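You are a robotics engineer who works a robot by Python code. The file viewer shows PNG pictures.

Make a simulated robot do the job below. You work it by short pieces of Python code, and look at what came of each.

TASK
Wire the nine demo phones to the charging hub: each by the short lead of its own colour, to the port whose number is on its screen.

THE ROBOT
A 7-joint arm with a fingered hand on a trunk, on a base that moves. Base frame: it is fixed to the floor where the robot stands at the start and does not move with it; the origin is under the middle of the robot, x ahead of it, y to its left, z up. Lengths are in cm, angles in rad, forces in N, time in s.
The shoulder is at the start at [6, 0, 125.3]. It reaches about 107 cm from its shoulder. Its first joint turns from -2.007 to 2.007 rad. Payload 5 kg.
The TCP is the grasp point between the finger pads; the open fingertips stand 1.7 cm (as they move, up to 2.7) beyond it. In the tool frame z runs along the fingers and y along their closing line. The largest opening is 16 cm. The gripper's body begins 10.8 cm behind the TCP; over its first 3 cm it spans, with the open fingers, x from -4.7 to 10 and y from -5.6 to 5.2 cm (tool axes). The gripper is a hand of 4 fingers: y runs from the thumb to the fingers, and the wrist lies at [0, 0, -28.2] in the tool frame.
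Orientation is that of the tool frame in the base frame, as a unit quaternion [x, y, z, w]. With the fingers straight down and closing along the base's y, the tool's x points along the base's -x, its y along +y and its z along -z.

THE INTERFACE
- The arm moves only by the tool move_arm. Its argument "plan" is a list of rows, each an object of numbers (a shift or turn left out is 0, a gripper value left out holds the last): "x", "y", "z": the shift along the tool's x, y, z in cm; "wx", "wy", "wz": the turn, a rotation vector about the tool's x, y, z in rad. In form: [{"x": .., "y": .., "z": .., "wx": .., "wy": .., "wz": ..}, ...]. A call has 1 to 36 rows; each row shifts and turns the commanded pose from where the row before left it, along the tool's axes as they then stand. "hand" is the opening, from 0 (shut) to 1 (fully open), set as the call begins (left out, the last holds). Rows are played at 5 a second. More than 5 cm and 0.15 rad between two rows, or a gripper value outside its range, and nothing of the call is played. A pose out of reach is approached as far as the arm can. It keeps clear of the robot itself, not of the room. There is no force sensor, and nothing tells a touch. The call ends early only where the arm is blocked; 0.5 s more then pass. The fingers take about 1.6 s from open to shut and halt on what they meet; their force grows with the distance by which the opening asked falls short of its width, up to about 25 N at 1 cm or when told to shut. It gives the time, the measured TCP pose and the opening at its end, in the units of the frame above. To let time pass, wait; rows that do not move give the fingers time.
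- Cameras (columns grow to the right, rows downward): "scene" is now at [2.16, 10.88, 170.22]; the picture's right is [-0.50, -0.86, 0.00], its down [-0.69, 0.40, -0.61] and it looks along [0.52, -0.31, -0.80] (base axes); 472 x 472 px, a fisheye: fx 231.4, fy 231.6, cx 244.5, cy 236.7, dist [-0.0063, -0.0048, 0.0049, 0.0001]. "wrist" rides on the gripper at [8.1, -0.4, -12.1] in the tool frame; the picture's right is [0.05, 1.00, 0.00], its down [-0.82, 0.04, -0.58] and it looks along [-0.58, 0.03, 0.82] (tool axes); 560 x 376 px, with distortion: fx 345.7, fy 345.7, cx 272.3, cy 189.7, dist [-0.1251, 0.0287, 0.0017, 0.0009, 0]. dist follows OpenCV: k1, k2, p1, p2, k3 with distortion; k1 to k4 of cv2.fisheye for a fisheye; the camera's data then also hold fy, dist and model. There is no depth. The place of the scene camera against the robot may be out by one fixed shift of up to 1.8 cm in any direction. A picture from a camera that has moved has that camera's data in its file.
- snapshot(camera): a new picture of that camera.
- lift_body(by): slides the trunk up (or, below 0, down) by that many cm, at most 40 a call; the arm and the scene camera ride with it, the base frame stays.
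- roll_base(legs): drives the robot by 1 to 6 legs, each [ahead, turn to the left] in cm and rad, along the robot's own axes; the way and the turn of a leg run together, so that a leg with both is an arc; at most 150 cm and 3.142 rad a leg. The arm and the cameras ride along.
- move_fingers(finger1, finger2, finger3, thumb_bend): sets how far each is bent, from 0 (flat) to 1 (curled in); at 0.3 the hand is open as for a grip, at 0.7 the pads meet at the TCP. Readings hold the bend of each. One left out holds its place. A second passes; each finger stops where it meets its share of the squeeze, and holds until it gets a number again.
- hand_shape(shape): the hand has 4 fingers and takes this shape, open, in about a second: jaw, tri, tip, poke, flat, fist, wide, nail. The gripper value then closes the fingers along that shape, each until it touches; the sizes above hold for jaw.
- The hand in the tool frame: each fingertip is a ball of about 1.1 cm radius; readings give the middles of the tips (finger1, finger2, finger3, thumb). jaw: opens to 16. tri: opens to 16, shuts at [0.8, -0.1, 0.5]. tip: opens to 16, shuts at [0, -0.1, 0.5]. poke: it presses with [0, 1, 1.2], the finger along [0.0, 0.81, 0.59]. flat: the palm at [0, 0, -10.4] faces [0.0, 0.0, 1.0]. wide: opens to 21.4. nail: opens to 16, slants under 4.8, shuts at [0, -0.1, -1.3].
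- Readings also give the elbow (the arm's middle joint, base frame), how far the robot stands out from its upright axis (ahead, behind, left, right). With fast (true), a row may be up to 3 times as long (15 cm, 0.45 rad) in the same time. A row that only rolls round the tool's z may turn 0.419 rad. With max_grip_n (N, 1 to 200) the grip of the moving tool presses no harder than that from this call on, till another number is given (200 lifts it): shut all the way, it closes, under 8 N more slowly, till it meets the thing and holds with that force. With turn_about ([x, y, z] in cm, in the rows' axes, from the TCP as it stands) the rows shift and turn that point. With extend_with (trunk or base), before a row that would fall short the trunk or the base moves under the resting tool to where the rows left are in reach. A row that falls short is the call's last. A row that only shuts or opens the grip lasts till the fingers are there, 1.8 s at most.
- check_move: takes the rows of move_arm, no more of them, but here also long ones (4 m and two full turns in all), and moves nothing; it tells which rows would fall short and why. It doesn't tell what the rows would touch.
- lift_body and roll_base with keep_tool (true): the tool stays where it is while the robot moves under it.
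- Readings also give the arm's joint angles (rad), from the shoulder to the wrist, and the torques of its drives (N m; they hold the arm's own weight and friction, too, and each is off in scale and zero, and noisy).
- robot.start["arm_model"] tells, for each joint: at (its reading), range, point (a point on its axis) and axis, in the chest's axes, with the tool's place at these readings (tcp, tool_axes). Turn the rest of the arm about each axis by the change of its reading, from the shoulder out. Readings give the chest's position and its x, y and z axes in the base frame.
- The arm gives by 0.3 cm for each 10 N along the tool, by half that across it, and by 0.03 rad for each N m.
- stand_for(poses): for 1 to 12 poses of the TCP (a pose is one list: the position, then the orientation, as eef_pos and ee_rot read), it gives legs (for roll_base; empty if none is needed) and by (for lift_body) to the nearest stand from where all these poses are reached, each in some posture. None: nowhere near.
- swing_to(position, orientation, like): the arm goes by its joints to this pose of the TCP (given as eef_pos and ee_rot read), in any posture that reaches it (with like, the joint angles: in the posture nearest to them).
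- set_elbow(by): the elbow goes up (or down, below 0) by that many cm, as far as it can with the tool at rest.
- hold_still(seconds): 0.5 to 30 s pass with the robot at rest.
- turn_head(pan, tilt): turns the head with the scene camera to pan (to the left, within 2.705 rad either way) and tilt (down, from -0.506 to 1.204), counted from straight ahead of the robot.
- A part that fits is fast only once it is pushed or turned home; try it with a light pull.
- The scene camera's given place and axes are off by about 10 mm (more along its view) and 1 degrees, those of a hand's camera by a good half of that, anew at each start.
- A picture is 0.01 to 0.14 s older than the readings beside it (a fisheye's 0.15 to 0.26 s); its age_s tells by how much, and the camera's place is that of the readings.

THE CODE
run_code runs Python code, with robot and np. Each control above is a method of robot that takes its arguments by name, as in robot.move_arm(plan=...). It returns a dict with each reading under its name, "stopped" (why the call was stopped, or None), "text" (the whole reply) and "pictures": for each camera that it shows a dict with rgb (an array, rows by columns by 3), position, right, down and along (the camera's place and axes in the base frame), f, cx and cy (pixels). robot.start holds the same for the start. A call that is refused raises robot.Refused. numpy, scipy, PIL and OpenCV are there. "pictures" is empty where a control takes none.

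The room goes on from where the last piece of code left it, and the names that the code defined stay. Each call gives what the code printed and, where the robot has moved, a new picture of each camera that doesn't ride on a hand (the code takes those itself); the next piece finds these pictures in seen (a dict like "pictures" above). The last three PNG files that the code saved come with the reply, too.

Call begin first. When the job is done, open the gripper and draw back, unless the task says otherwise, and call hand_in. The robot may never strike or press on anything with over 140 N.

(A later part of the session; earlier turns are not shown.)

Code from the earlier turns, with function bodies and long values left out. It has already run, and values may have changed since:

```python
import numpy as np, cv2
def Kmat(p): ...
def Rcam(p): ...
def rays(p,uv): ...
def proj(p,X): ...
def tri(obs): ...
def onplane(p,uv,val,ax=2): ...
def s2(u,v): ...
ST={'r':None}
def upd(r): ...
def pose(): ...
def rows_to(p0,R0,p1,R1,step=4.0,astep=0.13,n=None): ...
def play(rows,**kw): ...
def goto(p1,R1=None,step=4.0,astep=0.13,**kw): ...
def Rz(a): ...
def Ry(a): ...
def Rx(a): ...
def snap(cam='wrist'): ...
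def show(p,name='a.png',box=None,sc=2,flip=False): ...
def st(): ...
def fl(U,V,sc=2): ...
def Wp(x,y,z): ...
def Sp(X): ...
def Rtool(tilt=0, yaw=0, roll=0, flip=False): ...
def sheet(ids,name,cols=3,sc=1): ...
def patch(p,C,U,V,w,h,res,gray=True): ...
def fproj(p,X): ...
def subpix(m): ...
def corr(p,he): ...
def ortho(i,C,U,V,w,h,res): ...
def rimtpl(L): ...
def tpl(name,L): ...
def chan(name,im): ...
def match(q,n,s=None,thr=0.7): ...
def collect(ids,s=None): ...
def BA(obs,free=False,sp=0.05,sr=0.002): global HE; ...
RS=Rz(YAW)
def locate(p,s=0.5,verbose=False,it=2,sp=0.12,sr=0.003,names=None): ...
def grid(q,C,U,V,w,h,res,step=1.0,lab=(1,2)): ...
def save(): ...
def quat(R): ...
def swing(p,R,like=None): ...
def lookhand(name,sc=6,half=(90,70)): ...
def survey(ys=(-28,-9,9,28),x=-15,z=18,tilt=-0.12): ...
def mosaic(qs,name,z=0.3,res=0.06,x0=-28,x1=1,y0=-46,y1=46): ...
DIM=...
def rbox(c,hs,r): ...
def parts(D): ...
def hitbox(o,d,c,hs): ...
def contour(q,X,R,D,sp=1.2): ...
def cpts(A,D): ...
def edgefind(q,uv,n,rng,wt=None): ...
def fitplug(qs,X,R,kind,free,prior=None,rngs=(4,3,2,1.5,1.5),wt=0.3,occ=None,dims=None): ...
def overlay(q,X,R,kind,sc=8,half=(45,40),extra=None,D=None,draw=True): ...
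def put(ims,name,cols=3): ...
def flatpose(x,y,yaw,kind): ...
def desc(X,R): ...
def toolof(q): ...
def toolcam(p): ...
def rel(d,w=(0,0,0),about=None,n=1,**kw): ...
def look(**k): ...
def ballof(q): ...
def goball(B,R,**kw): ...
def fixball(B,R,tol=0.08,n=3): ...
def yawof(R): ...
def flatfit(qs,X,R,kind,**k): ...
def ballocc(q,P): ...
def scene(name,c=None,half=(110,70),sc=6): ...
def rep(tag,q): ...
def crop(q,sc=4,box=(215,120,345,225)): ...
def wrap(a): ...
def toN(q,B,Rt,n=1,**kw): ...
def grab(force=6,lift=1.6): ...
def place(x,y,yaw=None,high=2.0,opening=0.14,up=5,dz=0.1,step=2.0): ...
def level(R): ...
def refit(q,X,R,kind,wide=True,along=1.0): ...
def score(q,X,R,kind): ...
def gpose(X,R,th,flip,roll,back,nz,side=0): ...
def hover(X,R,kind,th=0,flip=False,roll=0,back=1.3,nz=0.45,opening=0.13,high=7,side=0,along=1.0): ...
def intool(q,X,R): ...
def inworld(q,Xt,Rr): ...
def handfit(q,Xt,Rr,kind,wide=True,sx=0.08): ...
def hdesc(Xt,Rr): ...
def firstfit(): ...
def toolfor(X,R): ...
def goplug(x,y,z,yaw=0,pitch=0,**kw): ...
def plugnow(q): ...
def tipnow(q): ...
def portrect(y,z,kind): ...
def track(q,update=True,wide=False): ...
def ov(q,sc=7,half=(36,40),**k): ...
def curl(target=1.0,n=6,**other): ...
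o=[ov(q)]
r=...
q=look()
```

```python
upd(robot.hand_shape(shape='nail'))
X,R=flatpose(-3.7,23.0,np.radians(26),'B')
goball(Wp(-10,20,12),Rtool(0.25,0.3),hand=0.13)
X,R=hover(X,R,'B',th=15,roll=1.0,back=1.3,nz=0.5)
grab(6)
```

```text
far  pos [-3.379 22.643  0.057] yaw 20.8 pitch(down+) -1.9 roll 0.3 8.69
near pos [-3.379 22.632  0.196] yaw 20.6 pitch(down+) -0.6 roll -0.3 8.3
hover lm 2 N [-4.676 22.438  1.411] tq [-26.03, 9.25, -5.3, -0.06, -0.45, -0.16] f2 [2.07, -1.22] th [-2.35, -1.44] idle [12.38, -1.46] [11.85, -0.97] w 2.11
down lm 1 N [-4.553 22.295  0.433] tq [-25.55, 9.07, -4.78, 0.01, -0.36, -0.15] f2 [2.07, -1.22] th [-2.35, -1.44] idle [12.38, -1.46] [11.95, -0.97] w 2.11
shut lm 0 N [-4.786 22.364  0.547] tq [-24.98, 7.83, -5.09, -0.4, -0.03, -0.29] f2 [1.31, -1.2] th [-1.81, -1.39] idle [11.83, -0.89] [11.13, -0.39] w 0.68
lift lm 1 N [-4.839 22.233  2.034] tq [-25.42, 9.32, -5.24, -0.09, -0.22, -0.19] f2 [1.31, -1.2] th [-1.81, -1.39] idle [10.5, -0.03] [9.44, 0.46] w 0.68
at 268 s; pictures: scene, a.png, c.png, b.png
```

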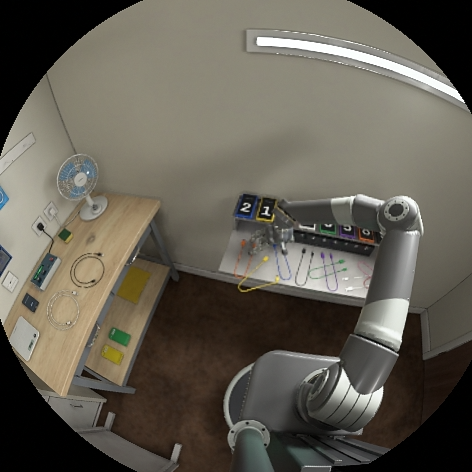

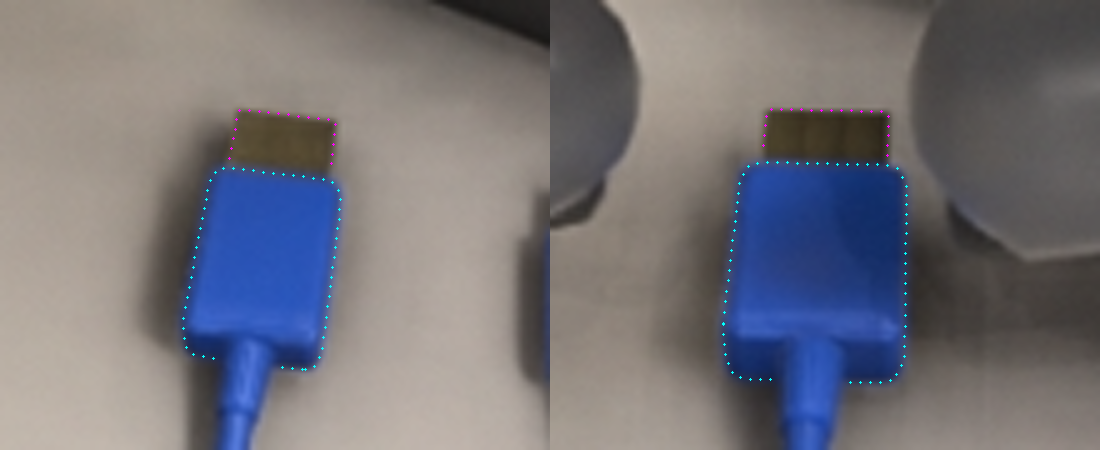

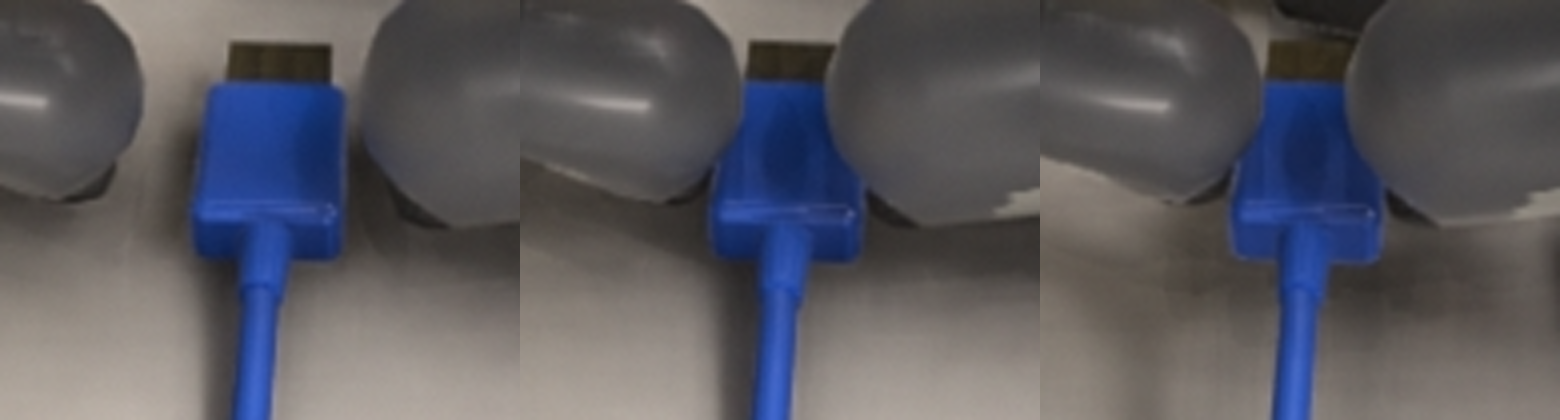

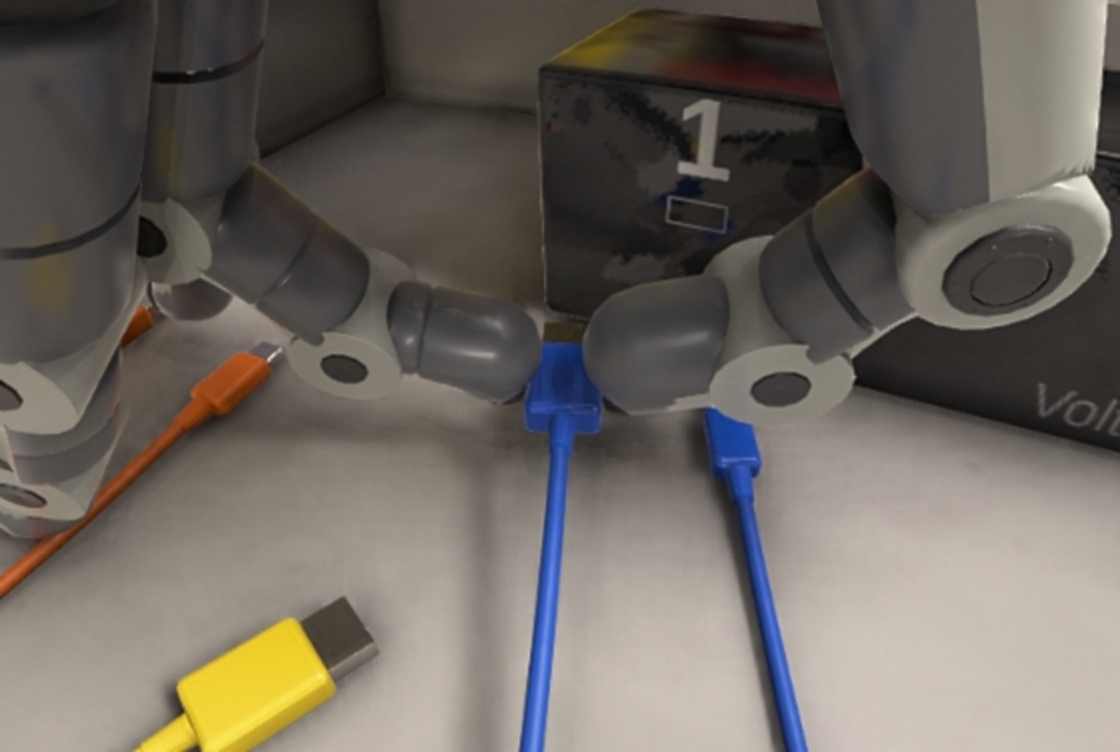

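```python
src=open('lib3.py').read()
src=src.replace("return np.concatenate([((fproj(q,X+cpts(A,D)@R.T)-t)*n).sum(1)*w/0.4 for q,A,t,n,w in ob]+[x[:len(idx)]/sg[idx]*2,x[len(idx):]/0.1])",
"return np.concatenate([rob(((fproj(q,X+cpts(A,D)@R.T)-t)*n).sum(1)*w/0.4) for q,A,t,n,w in ob]+[x[:len(idx)]/sg[idx]*3,x[len(idx):]/0.1])").replace("loss='cauchy',","")
src=src.replace("def fitplug(","def rob(e): return np.sign(e)*np.sqrt(np.log1p(e*e))\ndef fitplug(")
dim={k:dict(v) for k,v in DIM.items()}
open('lib3.py','w').write(src); exec(src); DIM.update(dim); print(DIM)
q=place(-11.5,13.0,10,high=2.2)
goball(Wp(-9,17,9),Rtool(0.25,0.3)); q=look(); show(q,'c.png',flip=True)
X,R=flatpose(-2.4,18.9,np.radians(21),'S'); X,R,D,e=refit(q,X,R,'S'); print(desc(X,R),e)
put([overlay(q,X,R,'S',5,(55,45))],'a.png')
```

```text
{'B': {'L': 2.2, 'W': 1.55, 'H': 0.8, 'r': 0.19, 'l': 0.91, 'w': 1.19, 'h': 0.45, 'rm': 0.04}, 'S': {'L': 1.95, 'W': 1.07, 'H': 0.62, 'r': 0.2, 'l': 0.62, 'w': 0.81, 'h': 0.27, 'rm': 0.08}}
goto err [0.08 0.11 0.41] 0.031
placed lm 3 N [-11.387  12.841   0.979] tq [-15.77, 5.9, -0.4, 0.12, -0.17, -0.45] f2 [1.31, -1.2] th [-1.81, -1.39] idle [11.19, -0.38] [9.42, 0.46] w 0.68
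pos [-1.74  19.188  0.31 ] yaw 22.8 pitch(down+) -0.1 roll -0.0 1.764839119943155
at 275 s; pictures: scene, c.png, a.png
```

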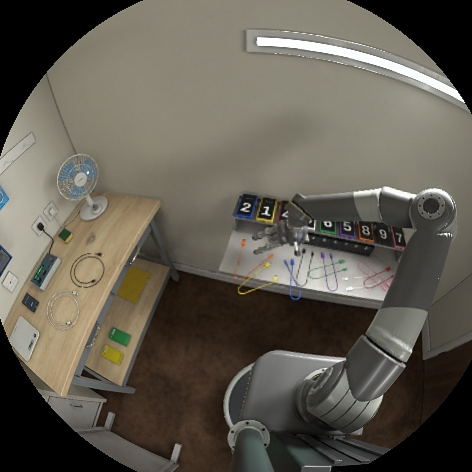

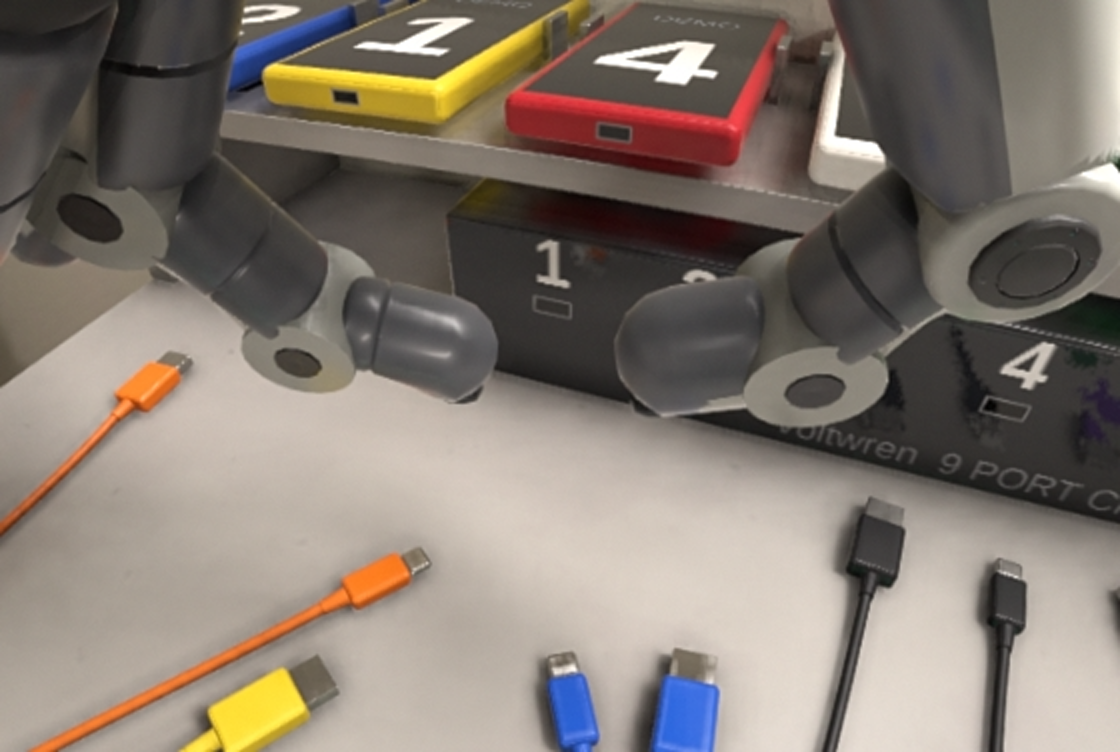

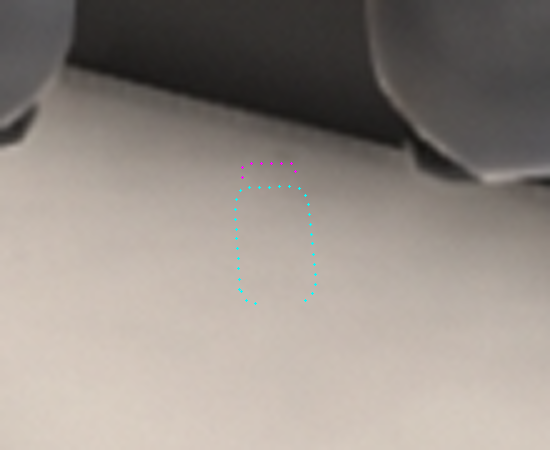

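```python
def overview(ys=(26,8),x=-19,z=19,tilt=-0.15,name='a.png',res=0.04,**k):
    upd(robot.hand_shape(shape='wide')); qs=[]
    for y in ys:
        goball(Wp(x,y,z),Rtool(tilt)); qs.append(look())
    a=dict(x0=-30,x1=1,y0=max(-46,min(ys)-16),y1=min(46,max(ys)+18)); a.update(k)
    mosaic(qs,name,res=res,**a); ST['ov']=qs
    upd(robot.hand_shape(shape='nail')); play([{}],hand=0.13,max_grip_n=200)
    return qs
qs=overview()
```

```text
at 283 s; pictures: scene, a.png
```

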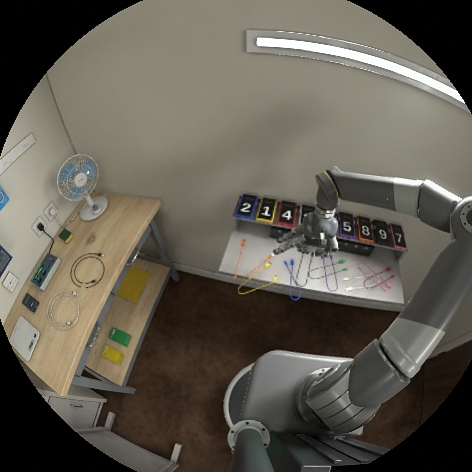

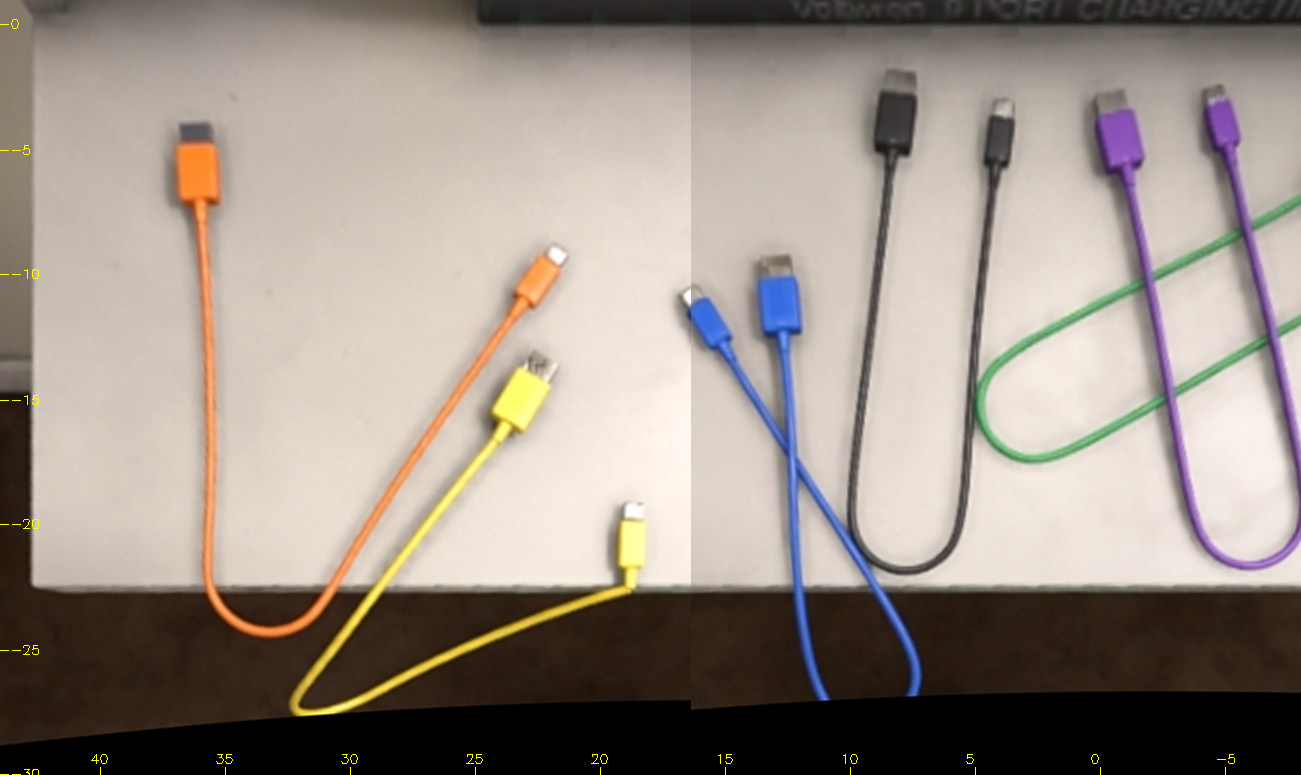

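```python
lib='''
def fingers(f1=None,f3=None,n=8):
    for i in range(n):
        kw={};b=ST['r']['bend']
        for k,j,v in(('finger1',0,f1),('finger3',2,f3)):
            if v is not None and abs(b[j]-v)>(0.06 if v in(0,1) else 0.03): kw[k]=v
        if not kw: break
        upd(robot.move_fingers(**kw))
    return ST['r']['bend']
def gap():
    ft=ST['r']['fingertips']; return round(ft[1][1]-ft[3][1]-2.3,2)
def setforce(f): play([{'x':0.001}],max_grip_n=f)
def hover2(X,R,kind,th=29,flip=False,roll=0,back=1.65,nz=0.45,opening=0.11,high=8,side=0,along=1.0,f1=1.0,f3=1.0):
    G=ST['G']=dict(kind=kind,th=th,flip=flip,roll=roll,back=back,nz=nz,side=side)
    B,Rt=gpose(X,R,th,flip,roll,back,nz,side)
    goball(B+[0,0,high],Rt,hand=opening,max_grip_n=200)
    q1=look(); X,R,D,e=refit(q1,X,R,kind,along=along); print('far ',desc(X,R),round(e,2))
    o1=overlay(q1,X,R,kind,6,(45,40))
    B,Rt=gpose(X,R,th,flip,roll,back,nz,side)
    toN(q1,B+[0,0,5],Rt,n=2); q2=look(); X,R,D,e=refit(q2,X,R,kind,False,along=0.1); print('near',desc(X,R),round(e,2))
    G['X'],G['R']=X,R
    print(fingers(f1,f3)); q3=look(); rep('hover',q3)
    put([o1,overlay(q2,X,R,kind,6,(45,40))],'a.png'); show(q3,'b.png',flip=True)
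    return X,R
def grab2(force=6,lift=1.6):
    G=ST['G']; B,Rt=gpose(G['X'],G['R'],G['th'],G['flip'],G['roll'],G['back'],G['nz'],G['side'])
    toN(ST['q'],B+[0,0,0.6],Rt,n=3,max_grip_n=force); q=look(); toN(q,B,Rt,n=2); q0=look(); rep('down',q0)
    upd(robot.move_fingers(finger2=1.0,thumb_bend=1.0)); q1=look(); rep('shut',q1); print('gap',gap())
    rel((0,0,lift),n=max(1,int(round(lift/0.8)))); q2=look(); rep('lift',q2); print('gap',gap())
    G['q']=(q0,q1,q2)
    put([crop(q) for q in (q0,q1,q2)],'c.png'); show(q2,'b.png',flip=True)
'''
open('lib9.py','w').write(lib); exec(lib)
X,R=flatpose(-14.1,22.6,np.radians(-33),'B'); X,R,D,e=refit(qs[0],X,R,'B'); print(desc(X,R),e)
X,R=hover2(X,R,'B',th=31,along=0.15)
```

```text
pos [-14.146  22.648   0.384] yaw -30.0 pitch(down+) 6.0 roll 0.3 8.393530614021211
far  pos [-14.128  22.639   0.379] yaw -31.0 pitch(down+) 3.3 roll -0.0 8.86
near pos [-14.12   22.629   0.372] yaw -31.3 pitch(down+) 3.1 roll -0.2 9.0
[1.0, 0.71, 1.0, 0.58]
hover lm 8 N [-15.452  23.395   5.402] tq [-23.25, 5.68, -4.94, -0.48, 0.49, -0.16] f2 [1.93, -1.18] th [-2.07, -1.34] idle [-2.53, -5.31] [-2.56, -5.23] w 3.46
at 294 s; pictures: scene, a.png, b.png
```

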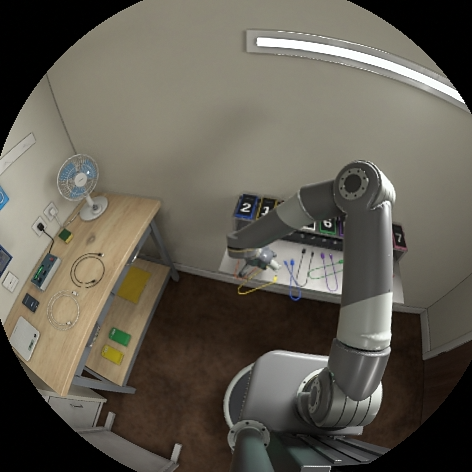

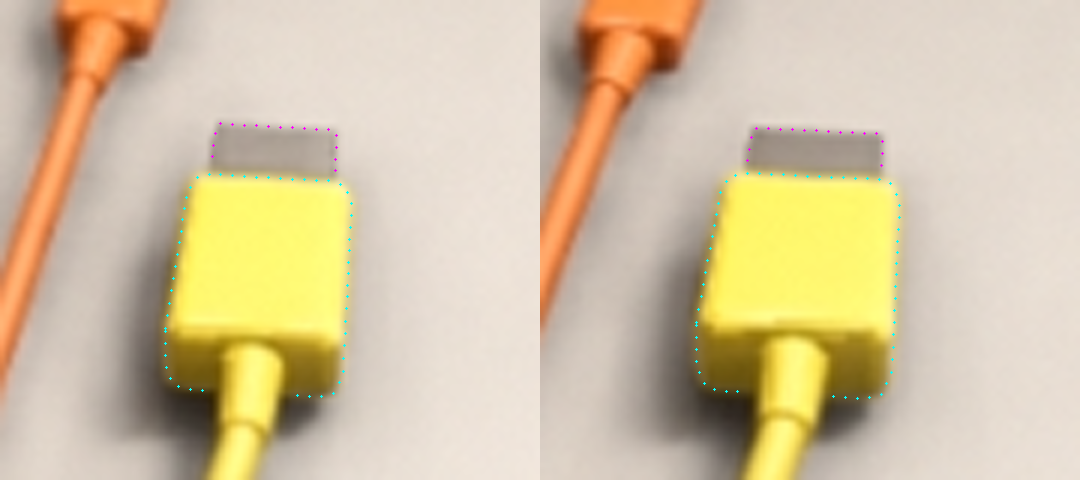

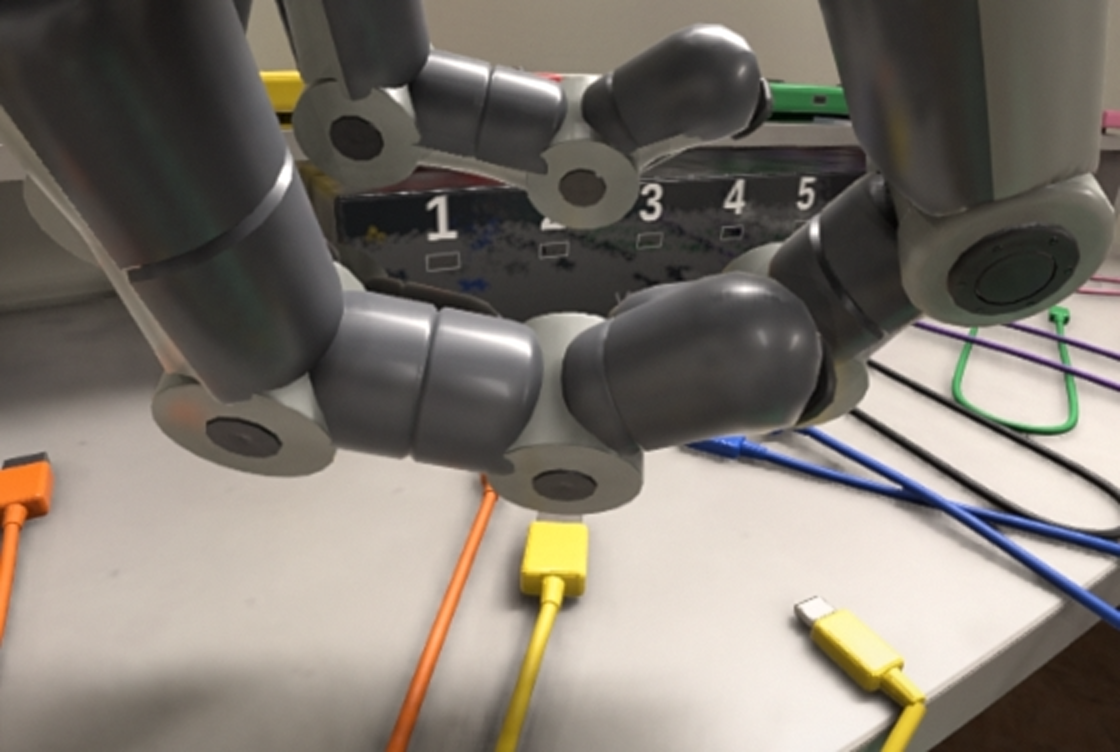

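```python
grab2(6)
rel((0.5,0,3.5),n=2); ims=[crop(look(),2,(140,40,420,260))]
for b in (0.8,0.6,0.3):
    print(fingers(f1=b),gap()); ims.append(crop(look(),2,(140,40,420,260)))
put(ims,'a.png',2); q=look(); show(q,'b.png',flip=True); rep('up',q)
```

```text
down lm 2 N [-15.581  23.541   0.444] tq [-24.1, 5.56, -4.16, -0.44, 0.53, -0.14] f2 [1.93, -1.18] th [-2.06, -1.25] idle [-2.53, -5.31] [-2.56, -5.23] w 3.44
shut lm 2 N [-15.568  23.502   0.499] tq [-24.25, 5.71, -3.78, -0.38, 0.41, -0.2] f2 [1.7, -1.26] th [-1.54, -1.28] idle [-2.53, -5.31] [-2.56, -5.23] w 3.6
gap 0.94
lift lm 1 N [-15.442  23.508   2.006] tq [-23.7, 5.42, -4.6, -0.39, 0.44, -0.19] f2 [1.7, -1.26] th [-1.54, -1.28] idle [-2.53, -5.31] [-2.56, -5.23] w 3.59
gap 0.94
[0.83, 0.72, 1.0, 0.62] 0.93
[0.61, 0.74, 1.0, 0.64] -0.14
[0.3, 0.74, 1.0, 0.64] -0.1
up lm 6 N [-14.983  23.588   5.531] tq [-23.47, 5.76, -4.88, -0.5, 0.47, -0.1] f2 [1.2, -1.52] th [-1.0, -1.48] idle [8.95, 0.67] [-2.56, -5.23] w 9.25
at 324 s; pictures: scene, c.png, a.png, b.png
```

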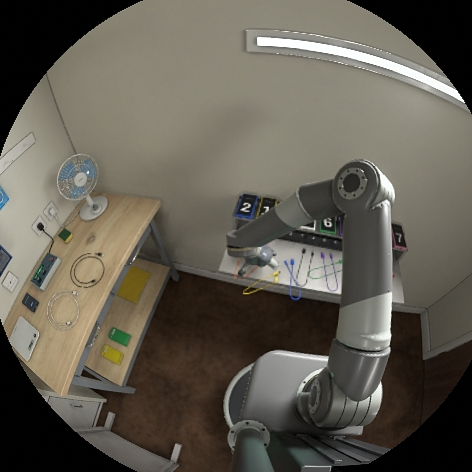

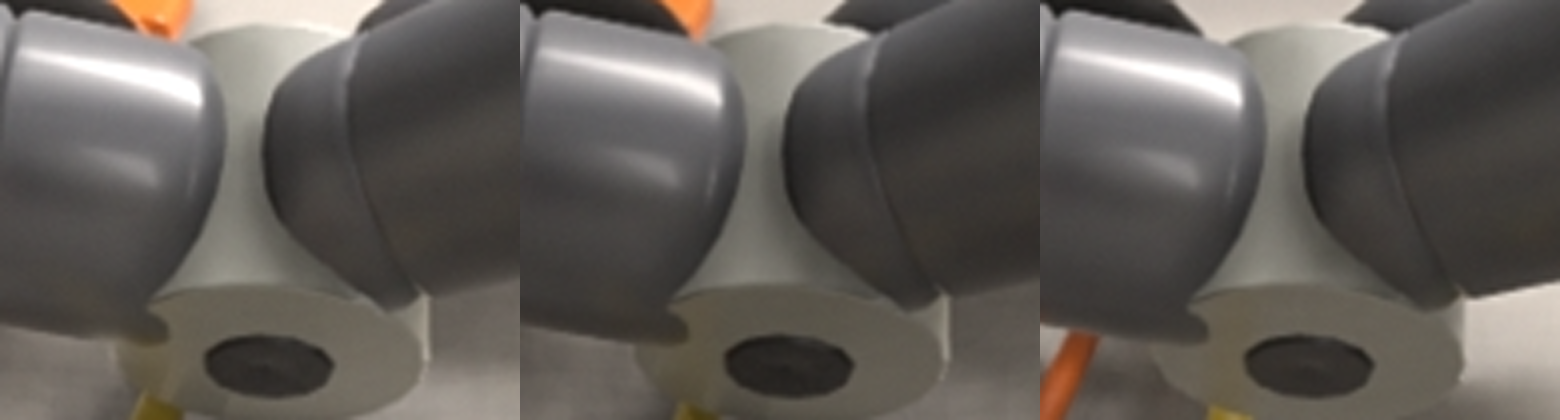

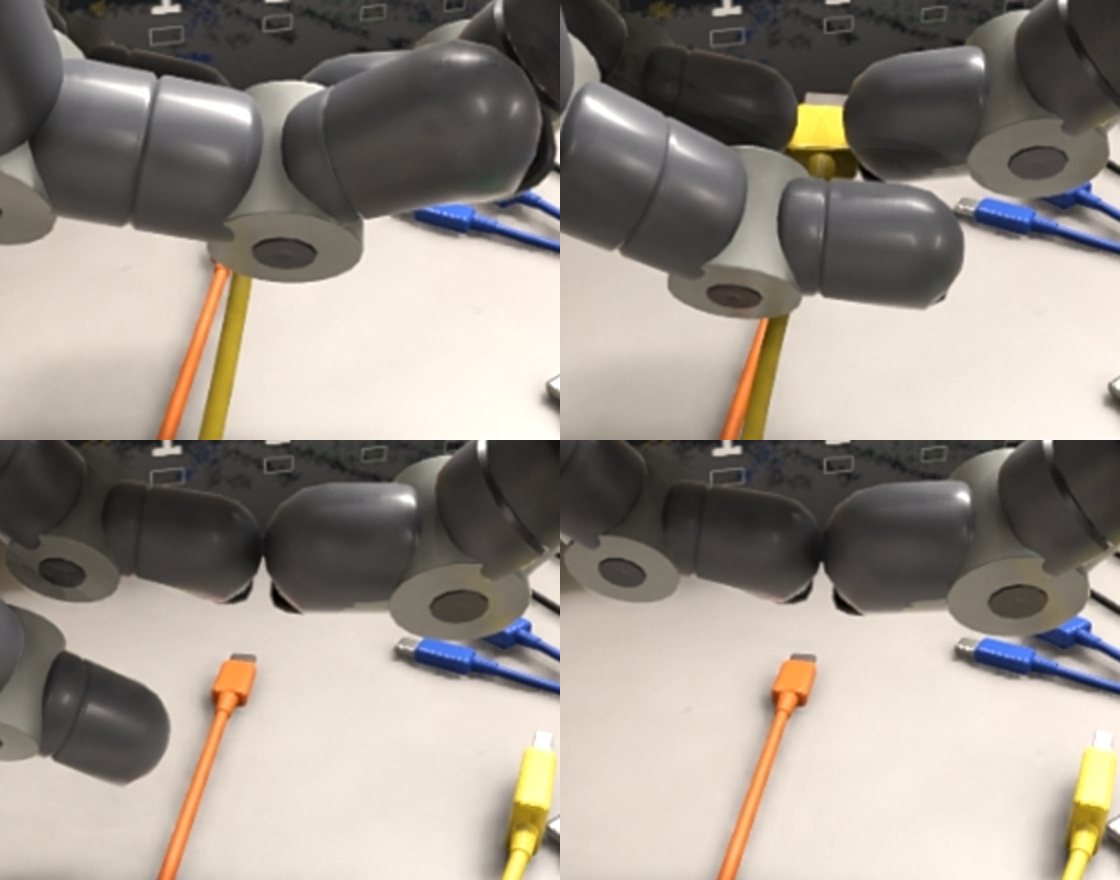

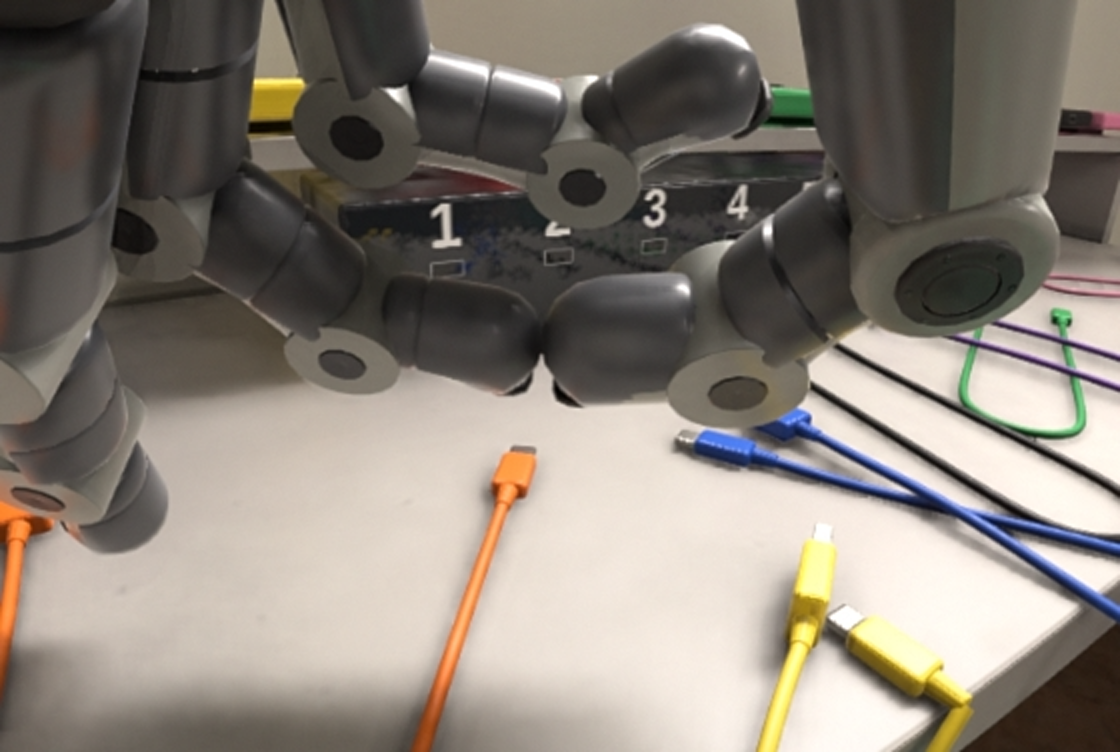

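```python
rel((0,0,6),n=2)
qs=overview(ys=(20,),x=-24,z=16,x0=-34,x1=-4,y0=4,y1=40,res=0.03)
show(qs[0],'b.png',flip=True)
```

```text
at 332 s; pictures: scene, a.png, b.png
```

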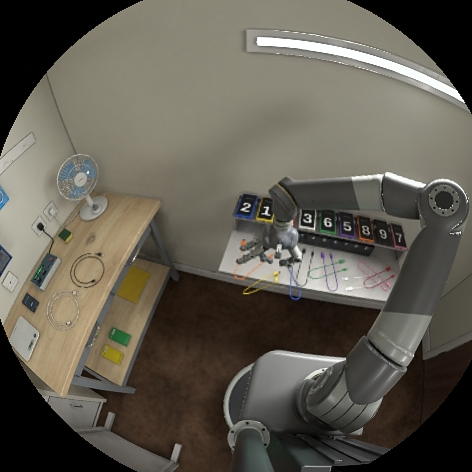

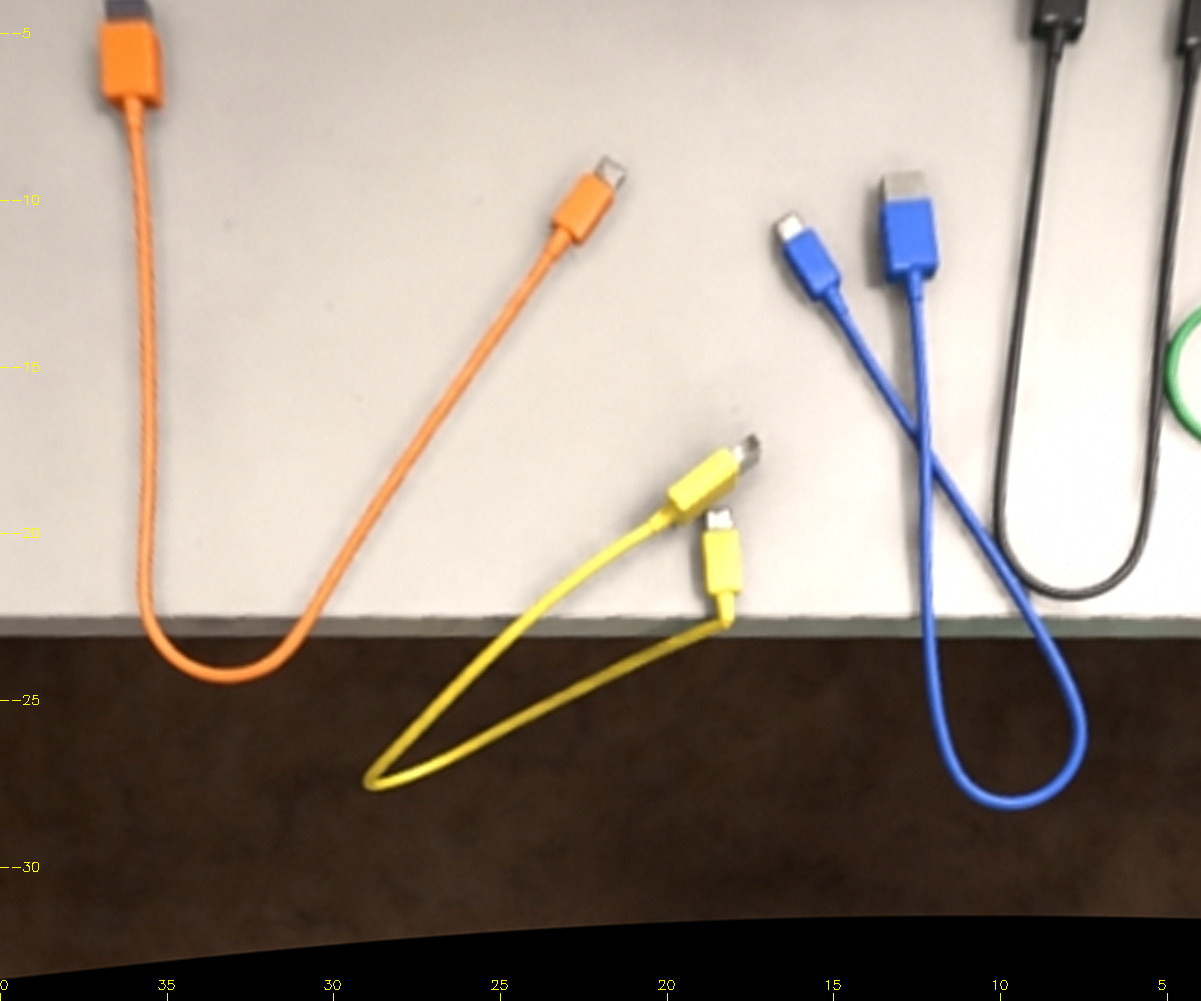

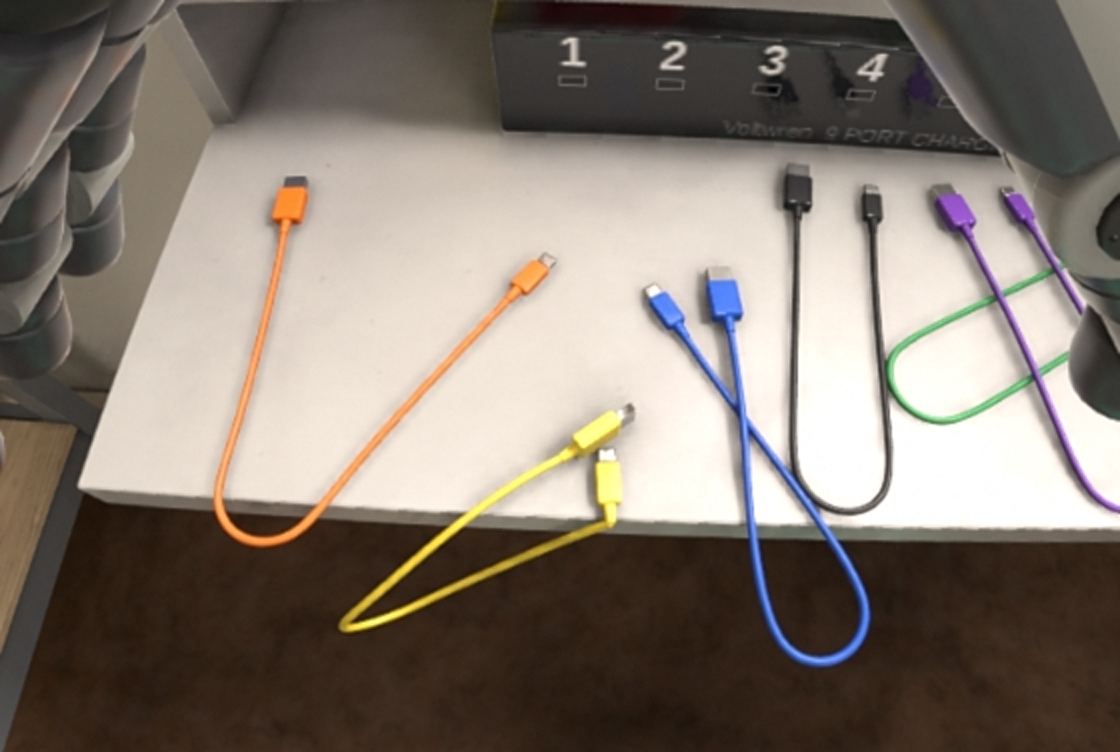

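```python
X=Wp(-17.9,18.0,0.775); R=RS@Rz(np.radians(-48))@Rx(np.pi/2)
X,R,D,e=fitplug([qs[0]],X,R,'B',[1,0.03,1,0.1,0.5,0.1],rngs=(6,4,3,2,1.5)); print(desc(X,R),e)
o=[overlay(qs[0],X,R,'B',6,(45,40))]
G=ST['G']=dict(kind='B',th=0,flip=False,roll=0,back=0.6,nz=0.25,side=0)
B,Rt=gpose(X,R,0,False,0,0.6,0.25)
goball(B+[0,0,8],Rt,hand=0.11); goball(B+[0,0,2.2],Rt,step=2); q=look()
X,R,D,e=fitplug([q],X,R,'B',[1,0.03,1,0.1,0.5,0.1],rngs=(6,4,3,2,1.5),occ=ballocc); print(desc(X,R),e)
o.append(overlay(q,X,R,'B',6,(45,40))); put(o,'a.png'); show(q,'b.png',flip=True); rep('hover',q)
G['X'],G['R']=X,R
```

```text
pos [-18.166  18.089   0.774] yaw -52.8 pitch(down+) 1.2 roll 90.4 0.1112948739653462
pos [-18.133  17.914   0.765] yaw -52.1 pitch(down+) -0.5 roll 91.1 0.1335666030882983
hover lm 0 N [-18.591  18.387   2.381] tq [-23.04, 7.38, -4.54, -0.01, -0.12, -0.14] f2 [1.89, -1.25] th [-2.21, -1.41] idle [12.35, -1.37] [12.35, -1.57] w 1.73
at 335 s; pictures: scene, a.png, b.png
```

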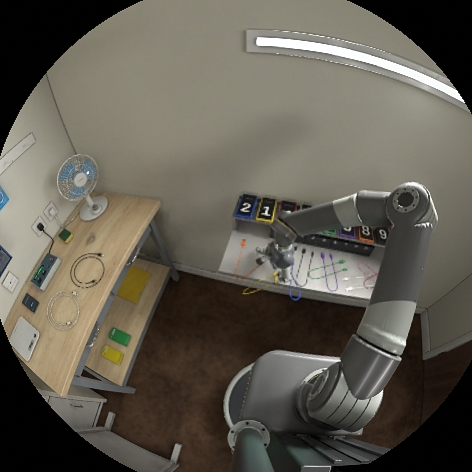

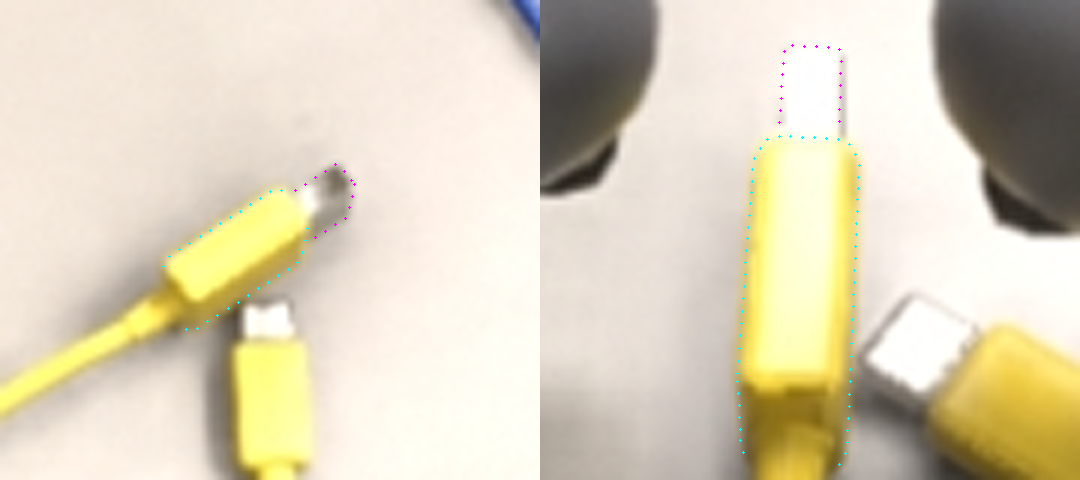

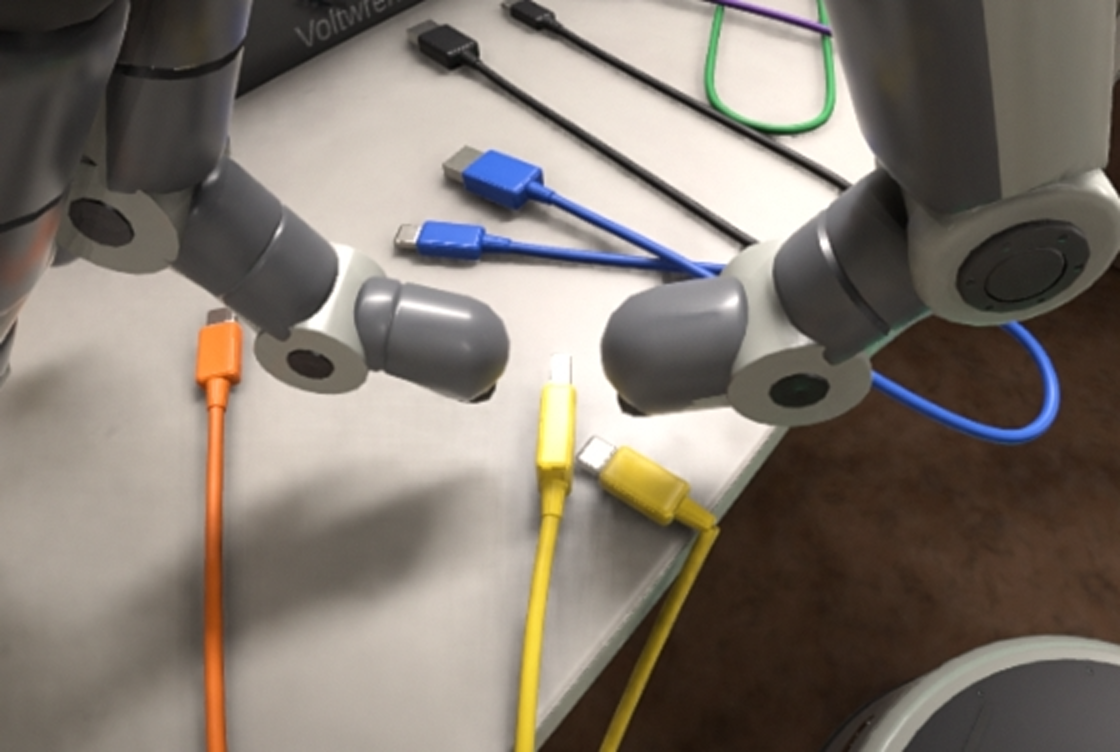

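```python
G['back']=0.55; G['nz']=0.15
grab2(5,lift=0.8)
```

```text
down lm 0 N [-18.47   18.387   0.365] tq [-21.48, 6.72, -4.33, 0.01, -0.28, -0.2] f2 [1.89, -1.25] th [-2.06, -1.43] idle [12.35, -1.37] [12.35, -1.57] w 1.8
shut lm 0 N [-18.458  18.398   0.402] tq [-20.92, 6.26, -3.82, -0.15, -0.37, -0.12] f2 [0.98, -1.69] th [-1.94, -1.41] idle [12.35, -1.37] [12.35, -1.57] w 13.25
gap 0.62
lift lm 0 N [-18.443  18.444   1.016] tq [-23.32, 7.76, -4.52, 0.17, 0.04, -0.19] f2 [0.73, -1.9] th [-2.11, -1.31] idle [12.35, -1.37] [12.35, -1.57] w 13.32
gap 0.54
at 339 s; pictures: scene, c.png, b.png
```

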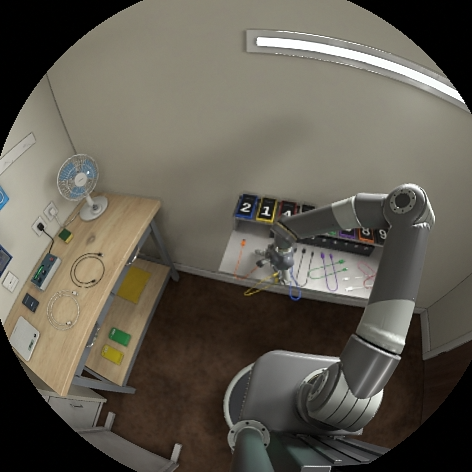

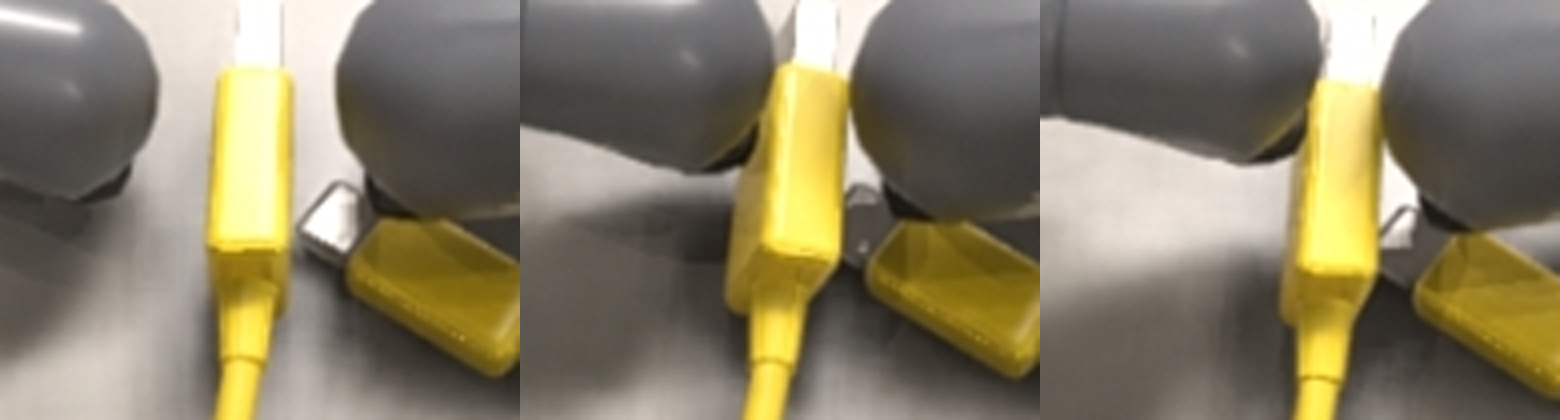

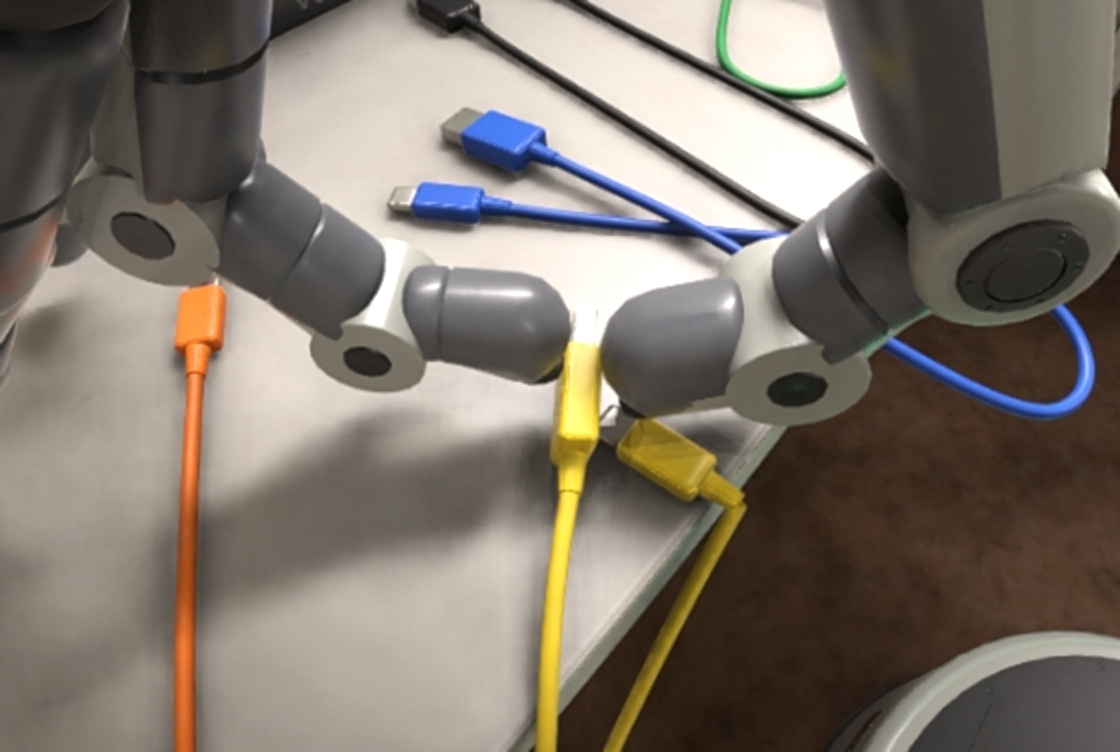

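```python
rel((0,0,-0.15)); ims=[]
upd(robot.turn_head(pan=0.15,tilt=0.95))
def sc(c=None,half=(50,36),sc=6):
    a=snap('scene'); u=fproj(a,Wp(-18,20,0) if c is None else c)[0].astype(int)
    return cv2.resize(a['rgb'][max(0,u[1]-half[1]):u[1]+half[1],max(0,u[0]-half[0]):u[0]+half[0]],None,fx=sc,fy=sc,interpolation=cv2.INTER_CUBIC)
def small(q): return np.ascontiguousarray(q['rgb'][::-1,::-1])
for (x,y,yw) in [(-16.5,19.2,-45),(-14,19.4,-32),(-11.5,19.4,-20),(-9.5,19.4,-10)]:
    goball(Wp(x,y,0.9),Rtool(0,np.radians(yw)),step=0.8,astep=0.06); q=look(); rep('drag',q); ims.append(small(q))
    if gap()<0.3: break
put(ims,'a.png',2); put([sc()],'c.png')
```

```text
drag lm 0 N [-16.544  18.961   0.741] tq [-23.91, 7.68, -4.57, 0.01, -0.13, -0.18] f2 [0.54, -1.98] th [-2.19, -1.18] idle [12.35, -1.37] [12.35, -1.57] w 13.35
drag lm 0 N [-13.994  19.63    0.958] tq [-24.59, 7.92, -5.03, 0.05, -0.06, -0.12] f2 [0.54, -1.98] th [-2.19, -1.18] idle [12.35, -1.37] [12.35, -1.57] w 13.35
drag lm 0 N [-11.556  19.542   0.707] tq [-25.74, 7.98, -5.16, 0.02, -0.12, -0.13] f2 [0.54, -1.98] th [-2.19, -1.18] idle [12.35, -1.37] [12.35, -1.57] w 13.35
drag lm 0 N [-9.442 19.512  0.957] tq [-26.5, 8.31, -5.52, 0.23, 0.05, -0.2] f2 [0.54, -1.98] th [-2.19, -1.18] idle [12.35, -1.37] [12.35, -1.57] w 13.35
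at 347 s; pictures: scene, a.png, c.png
```

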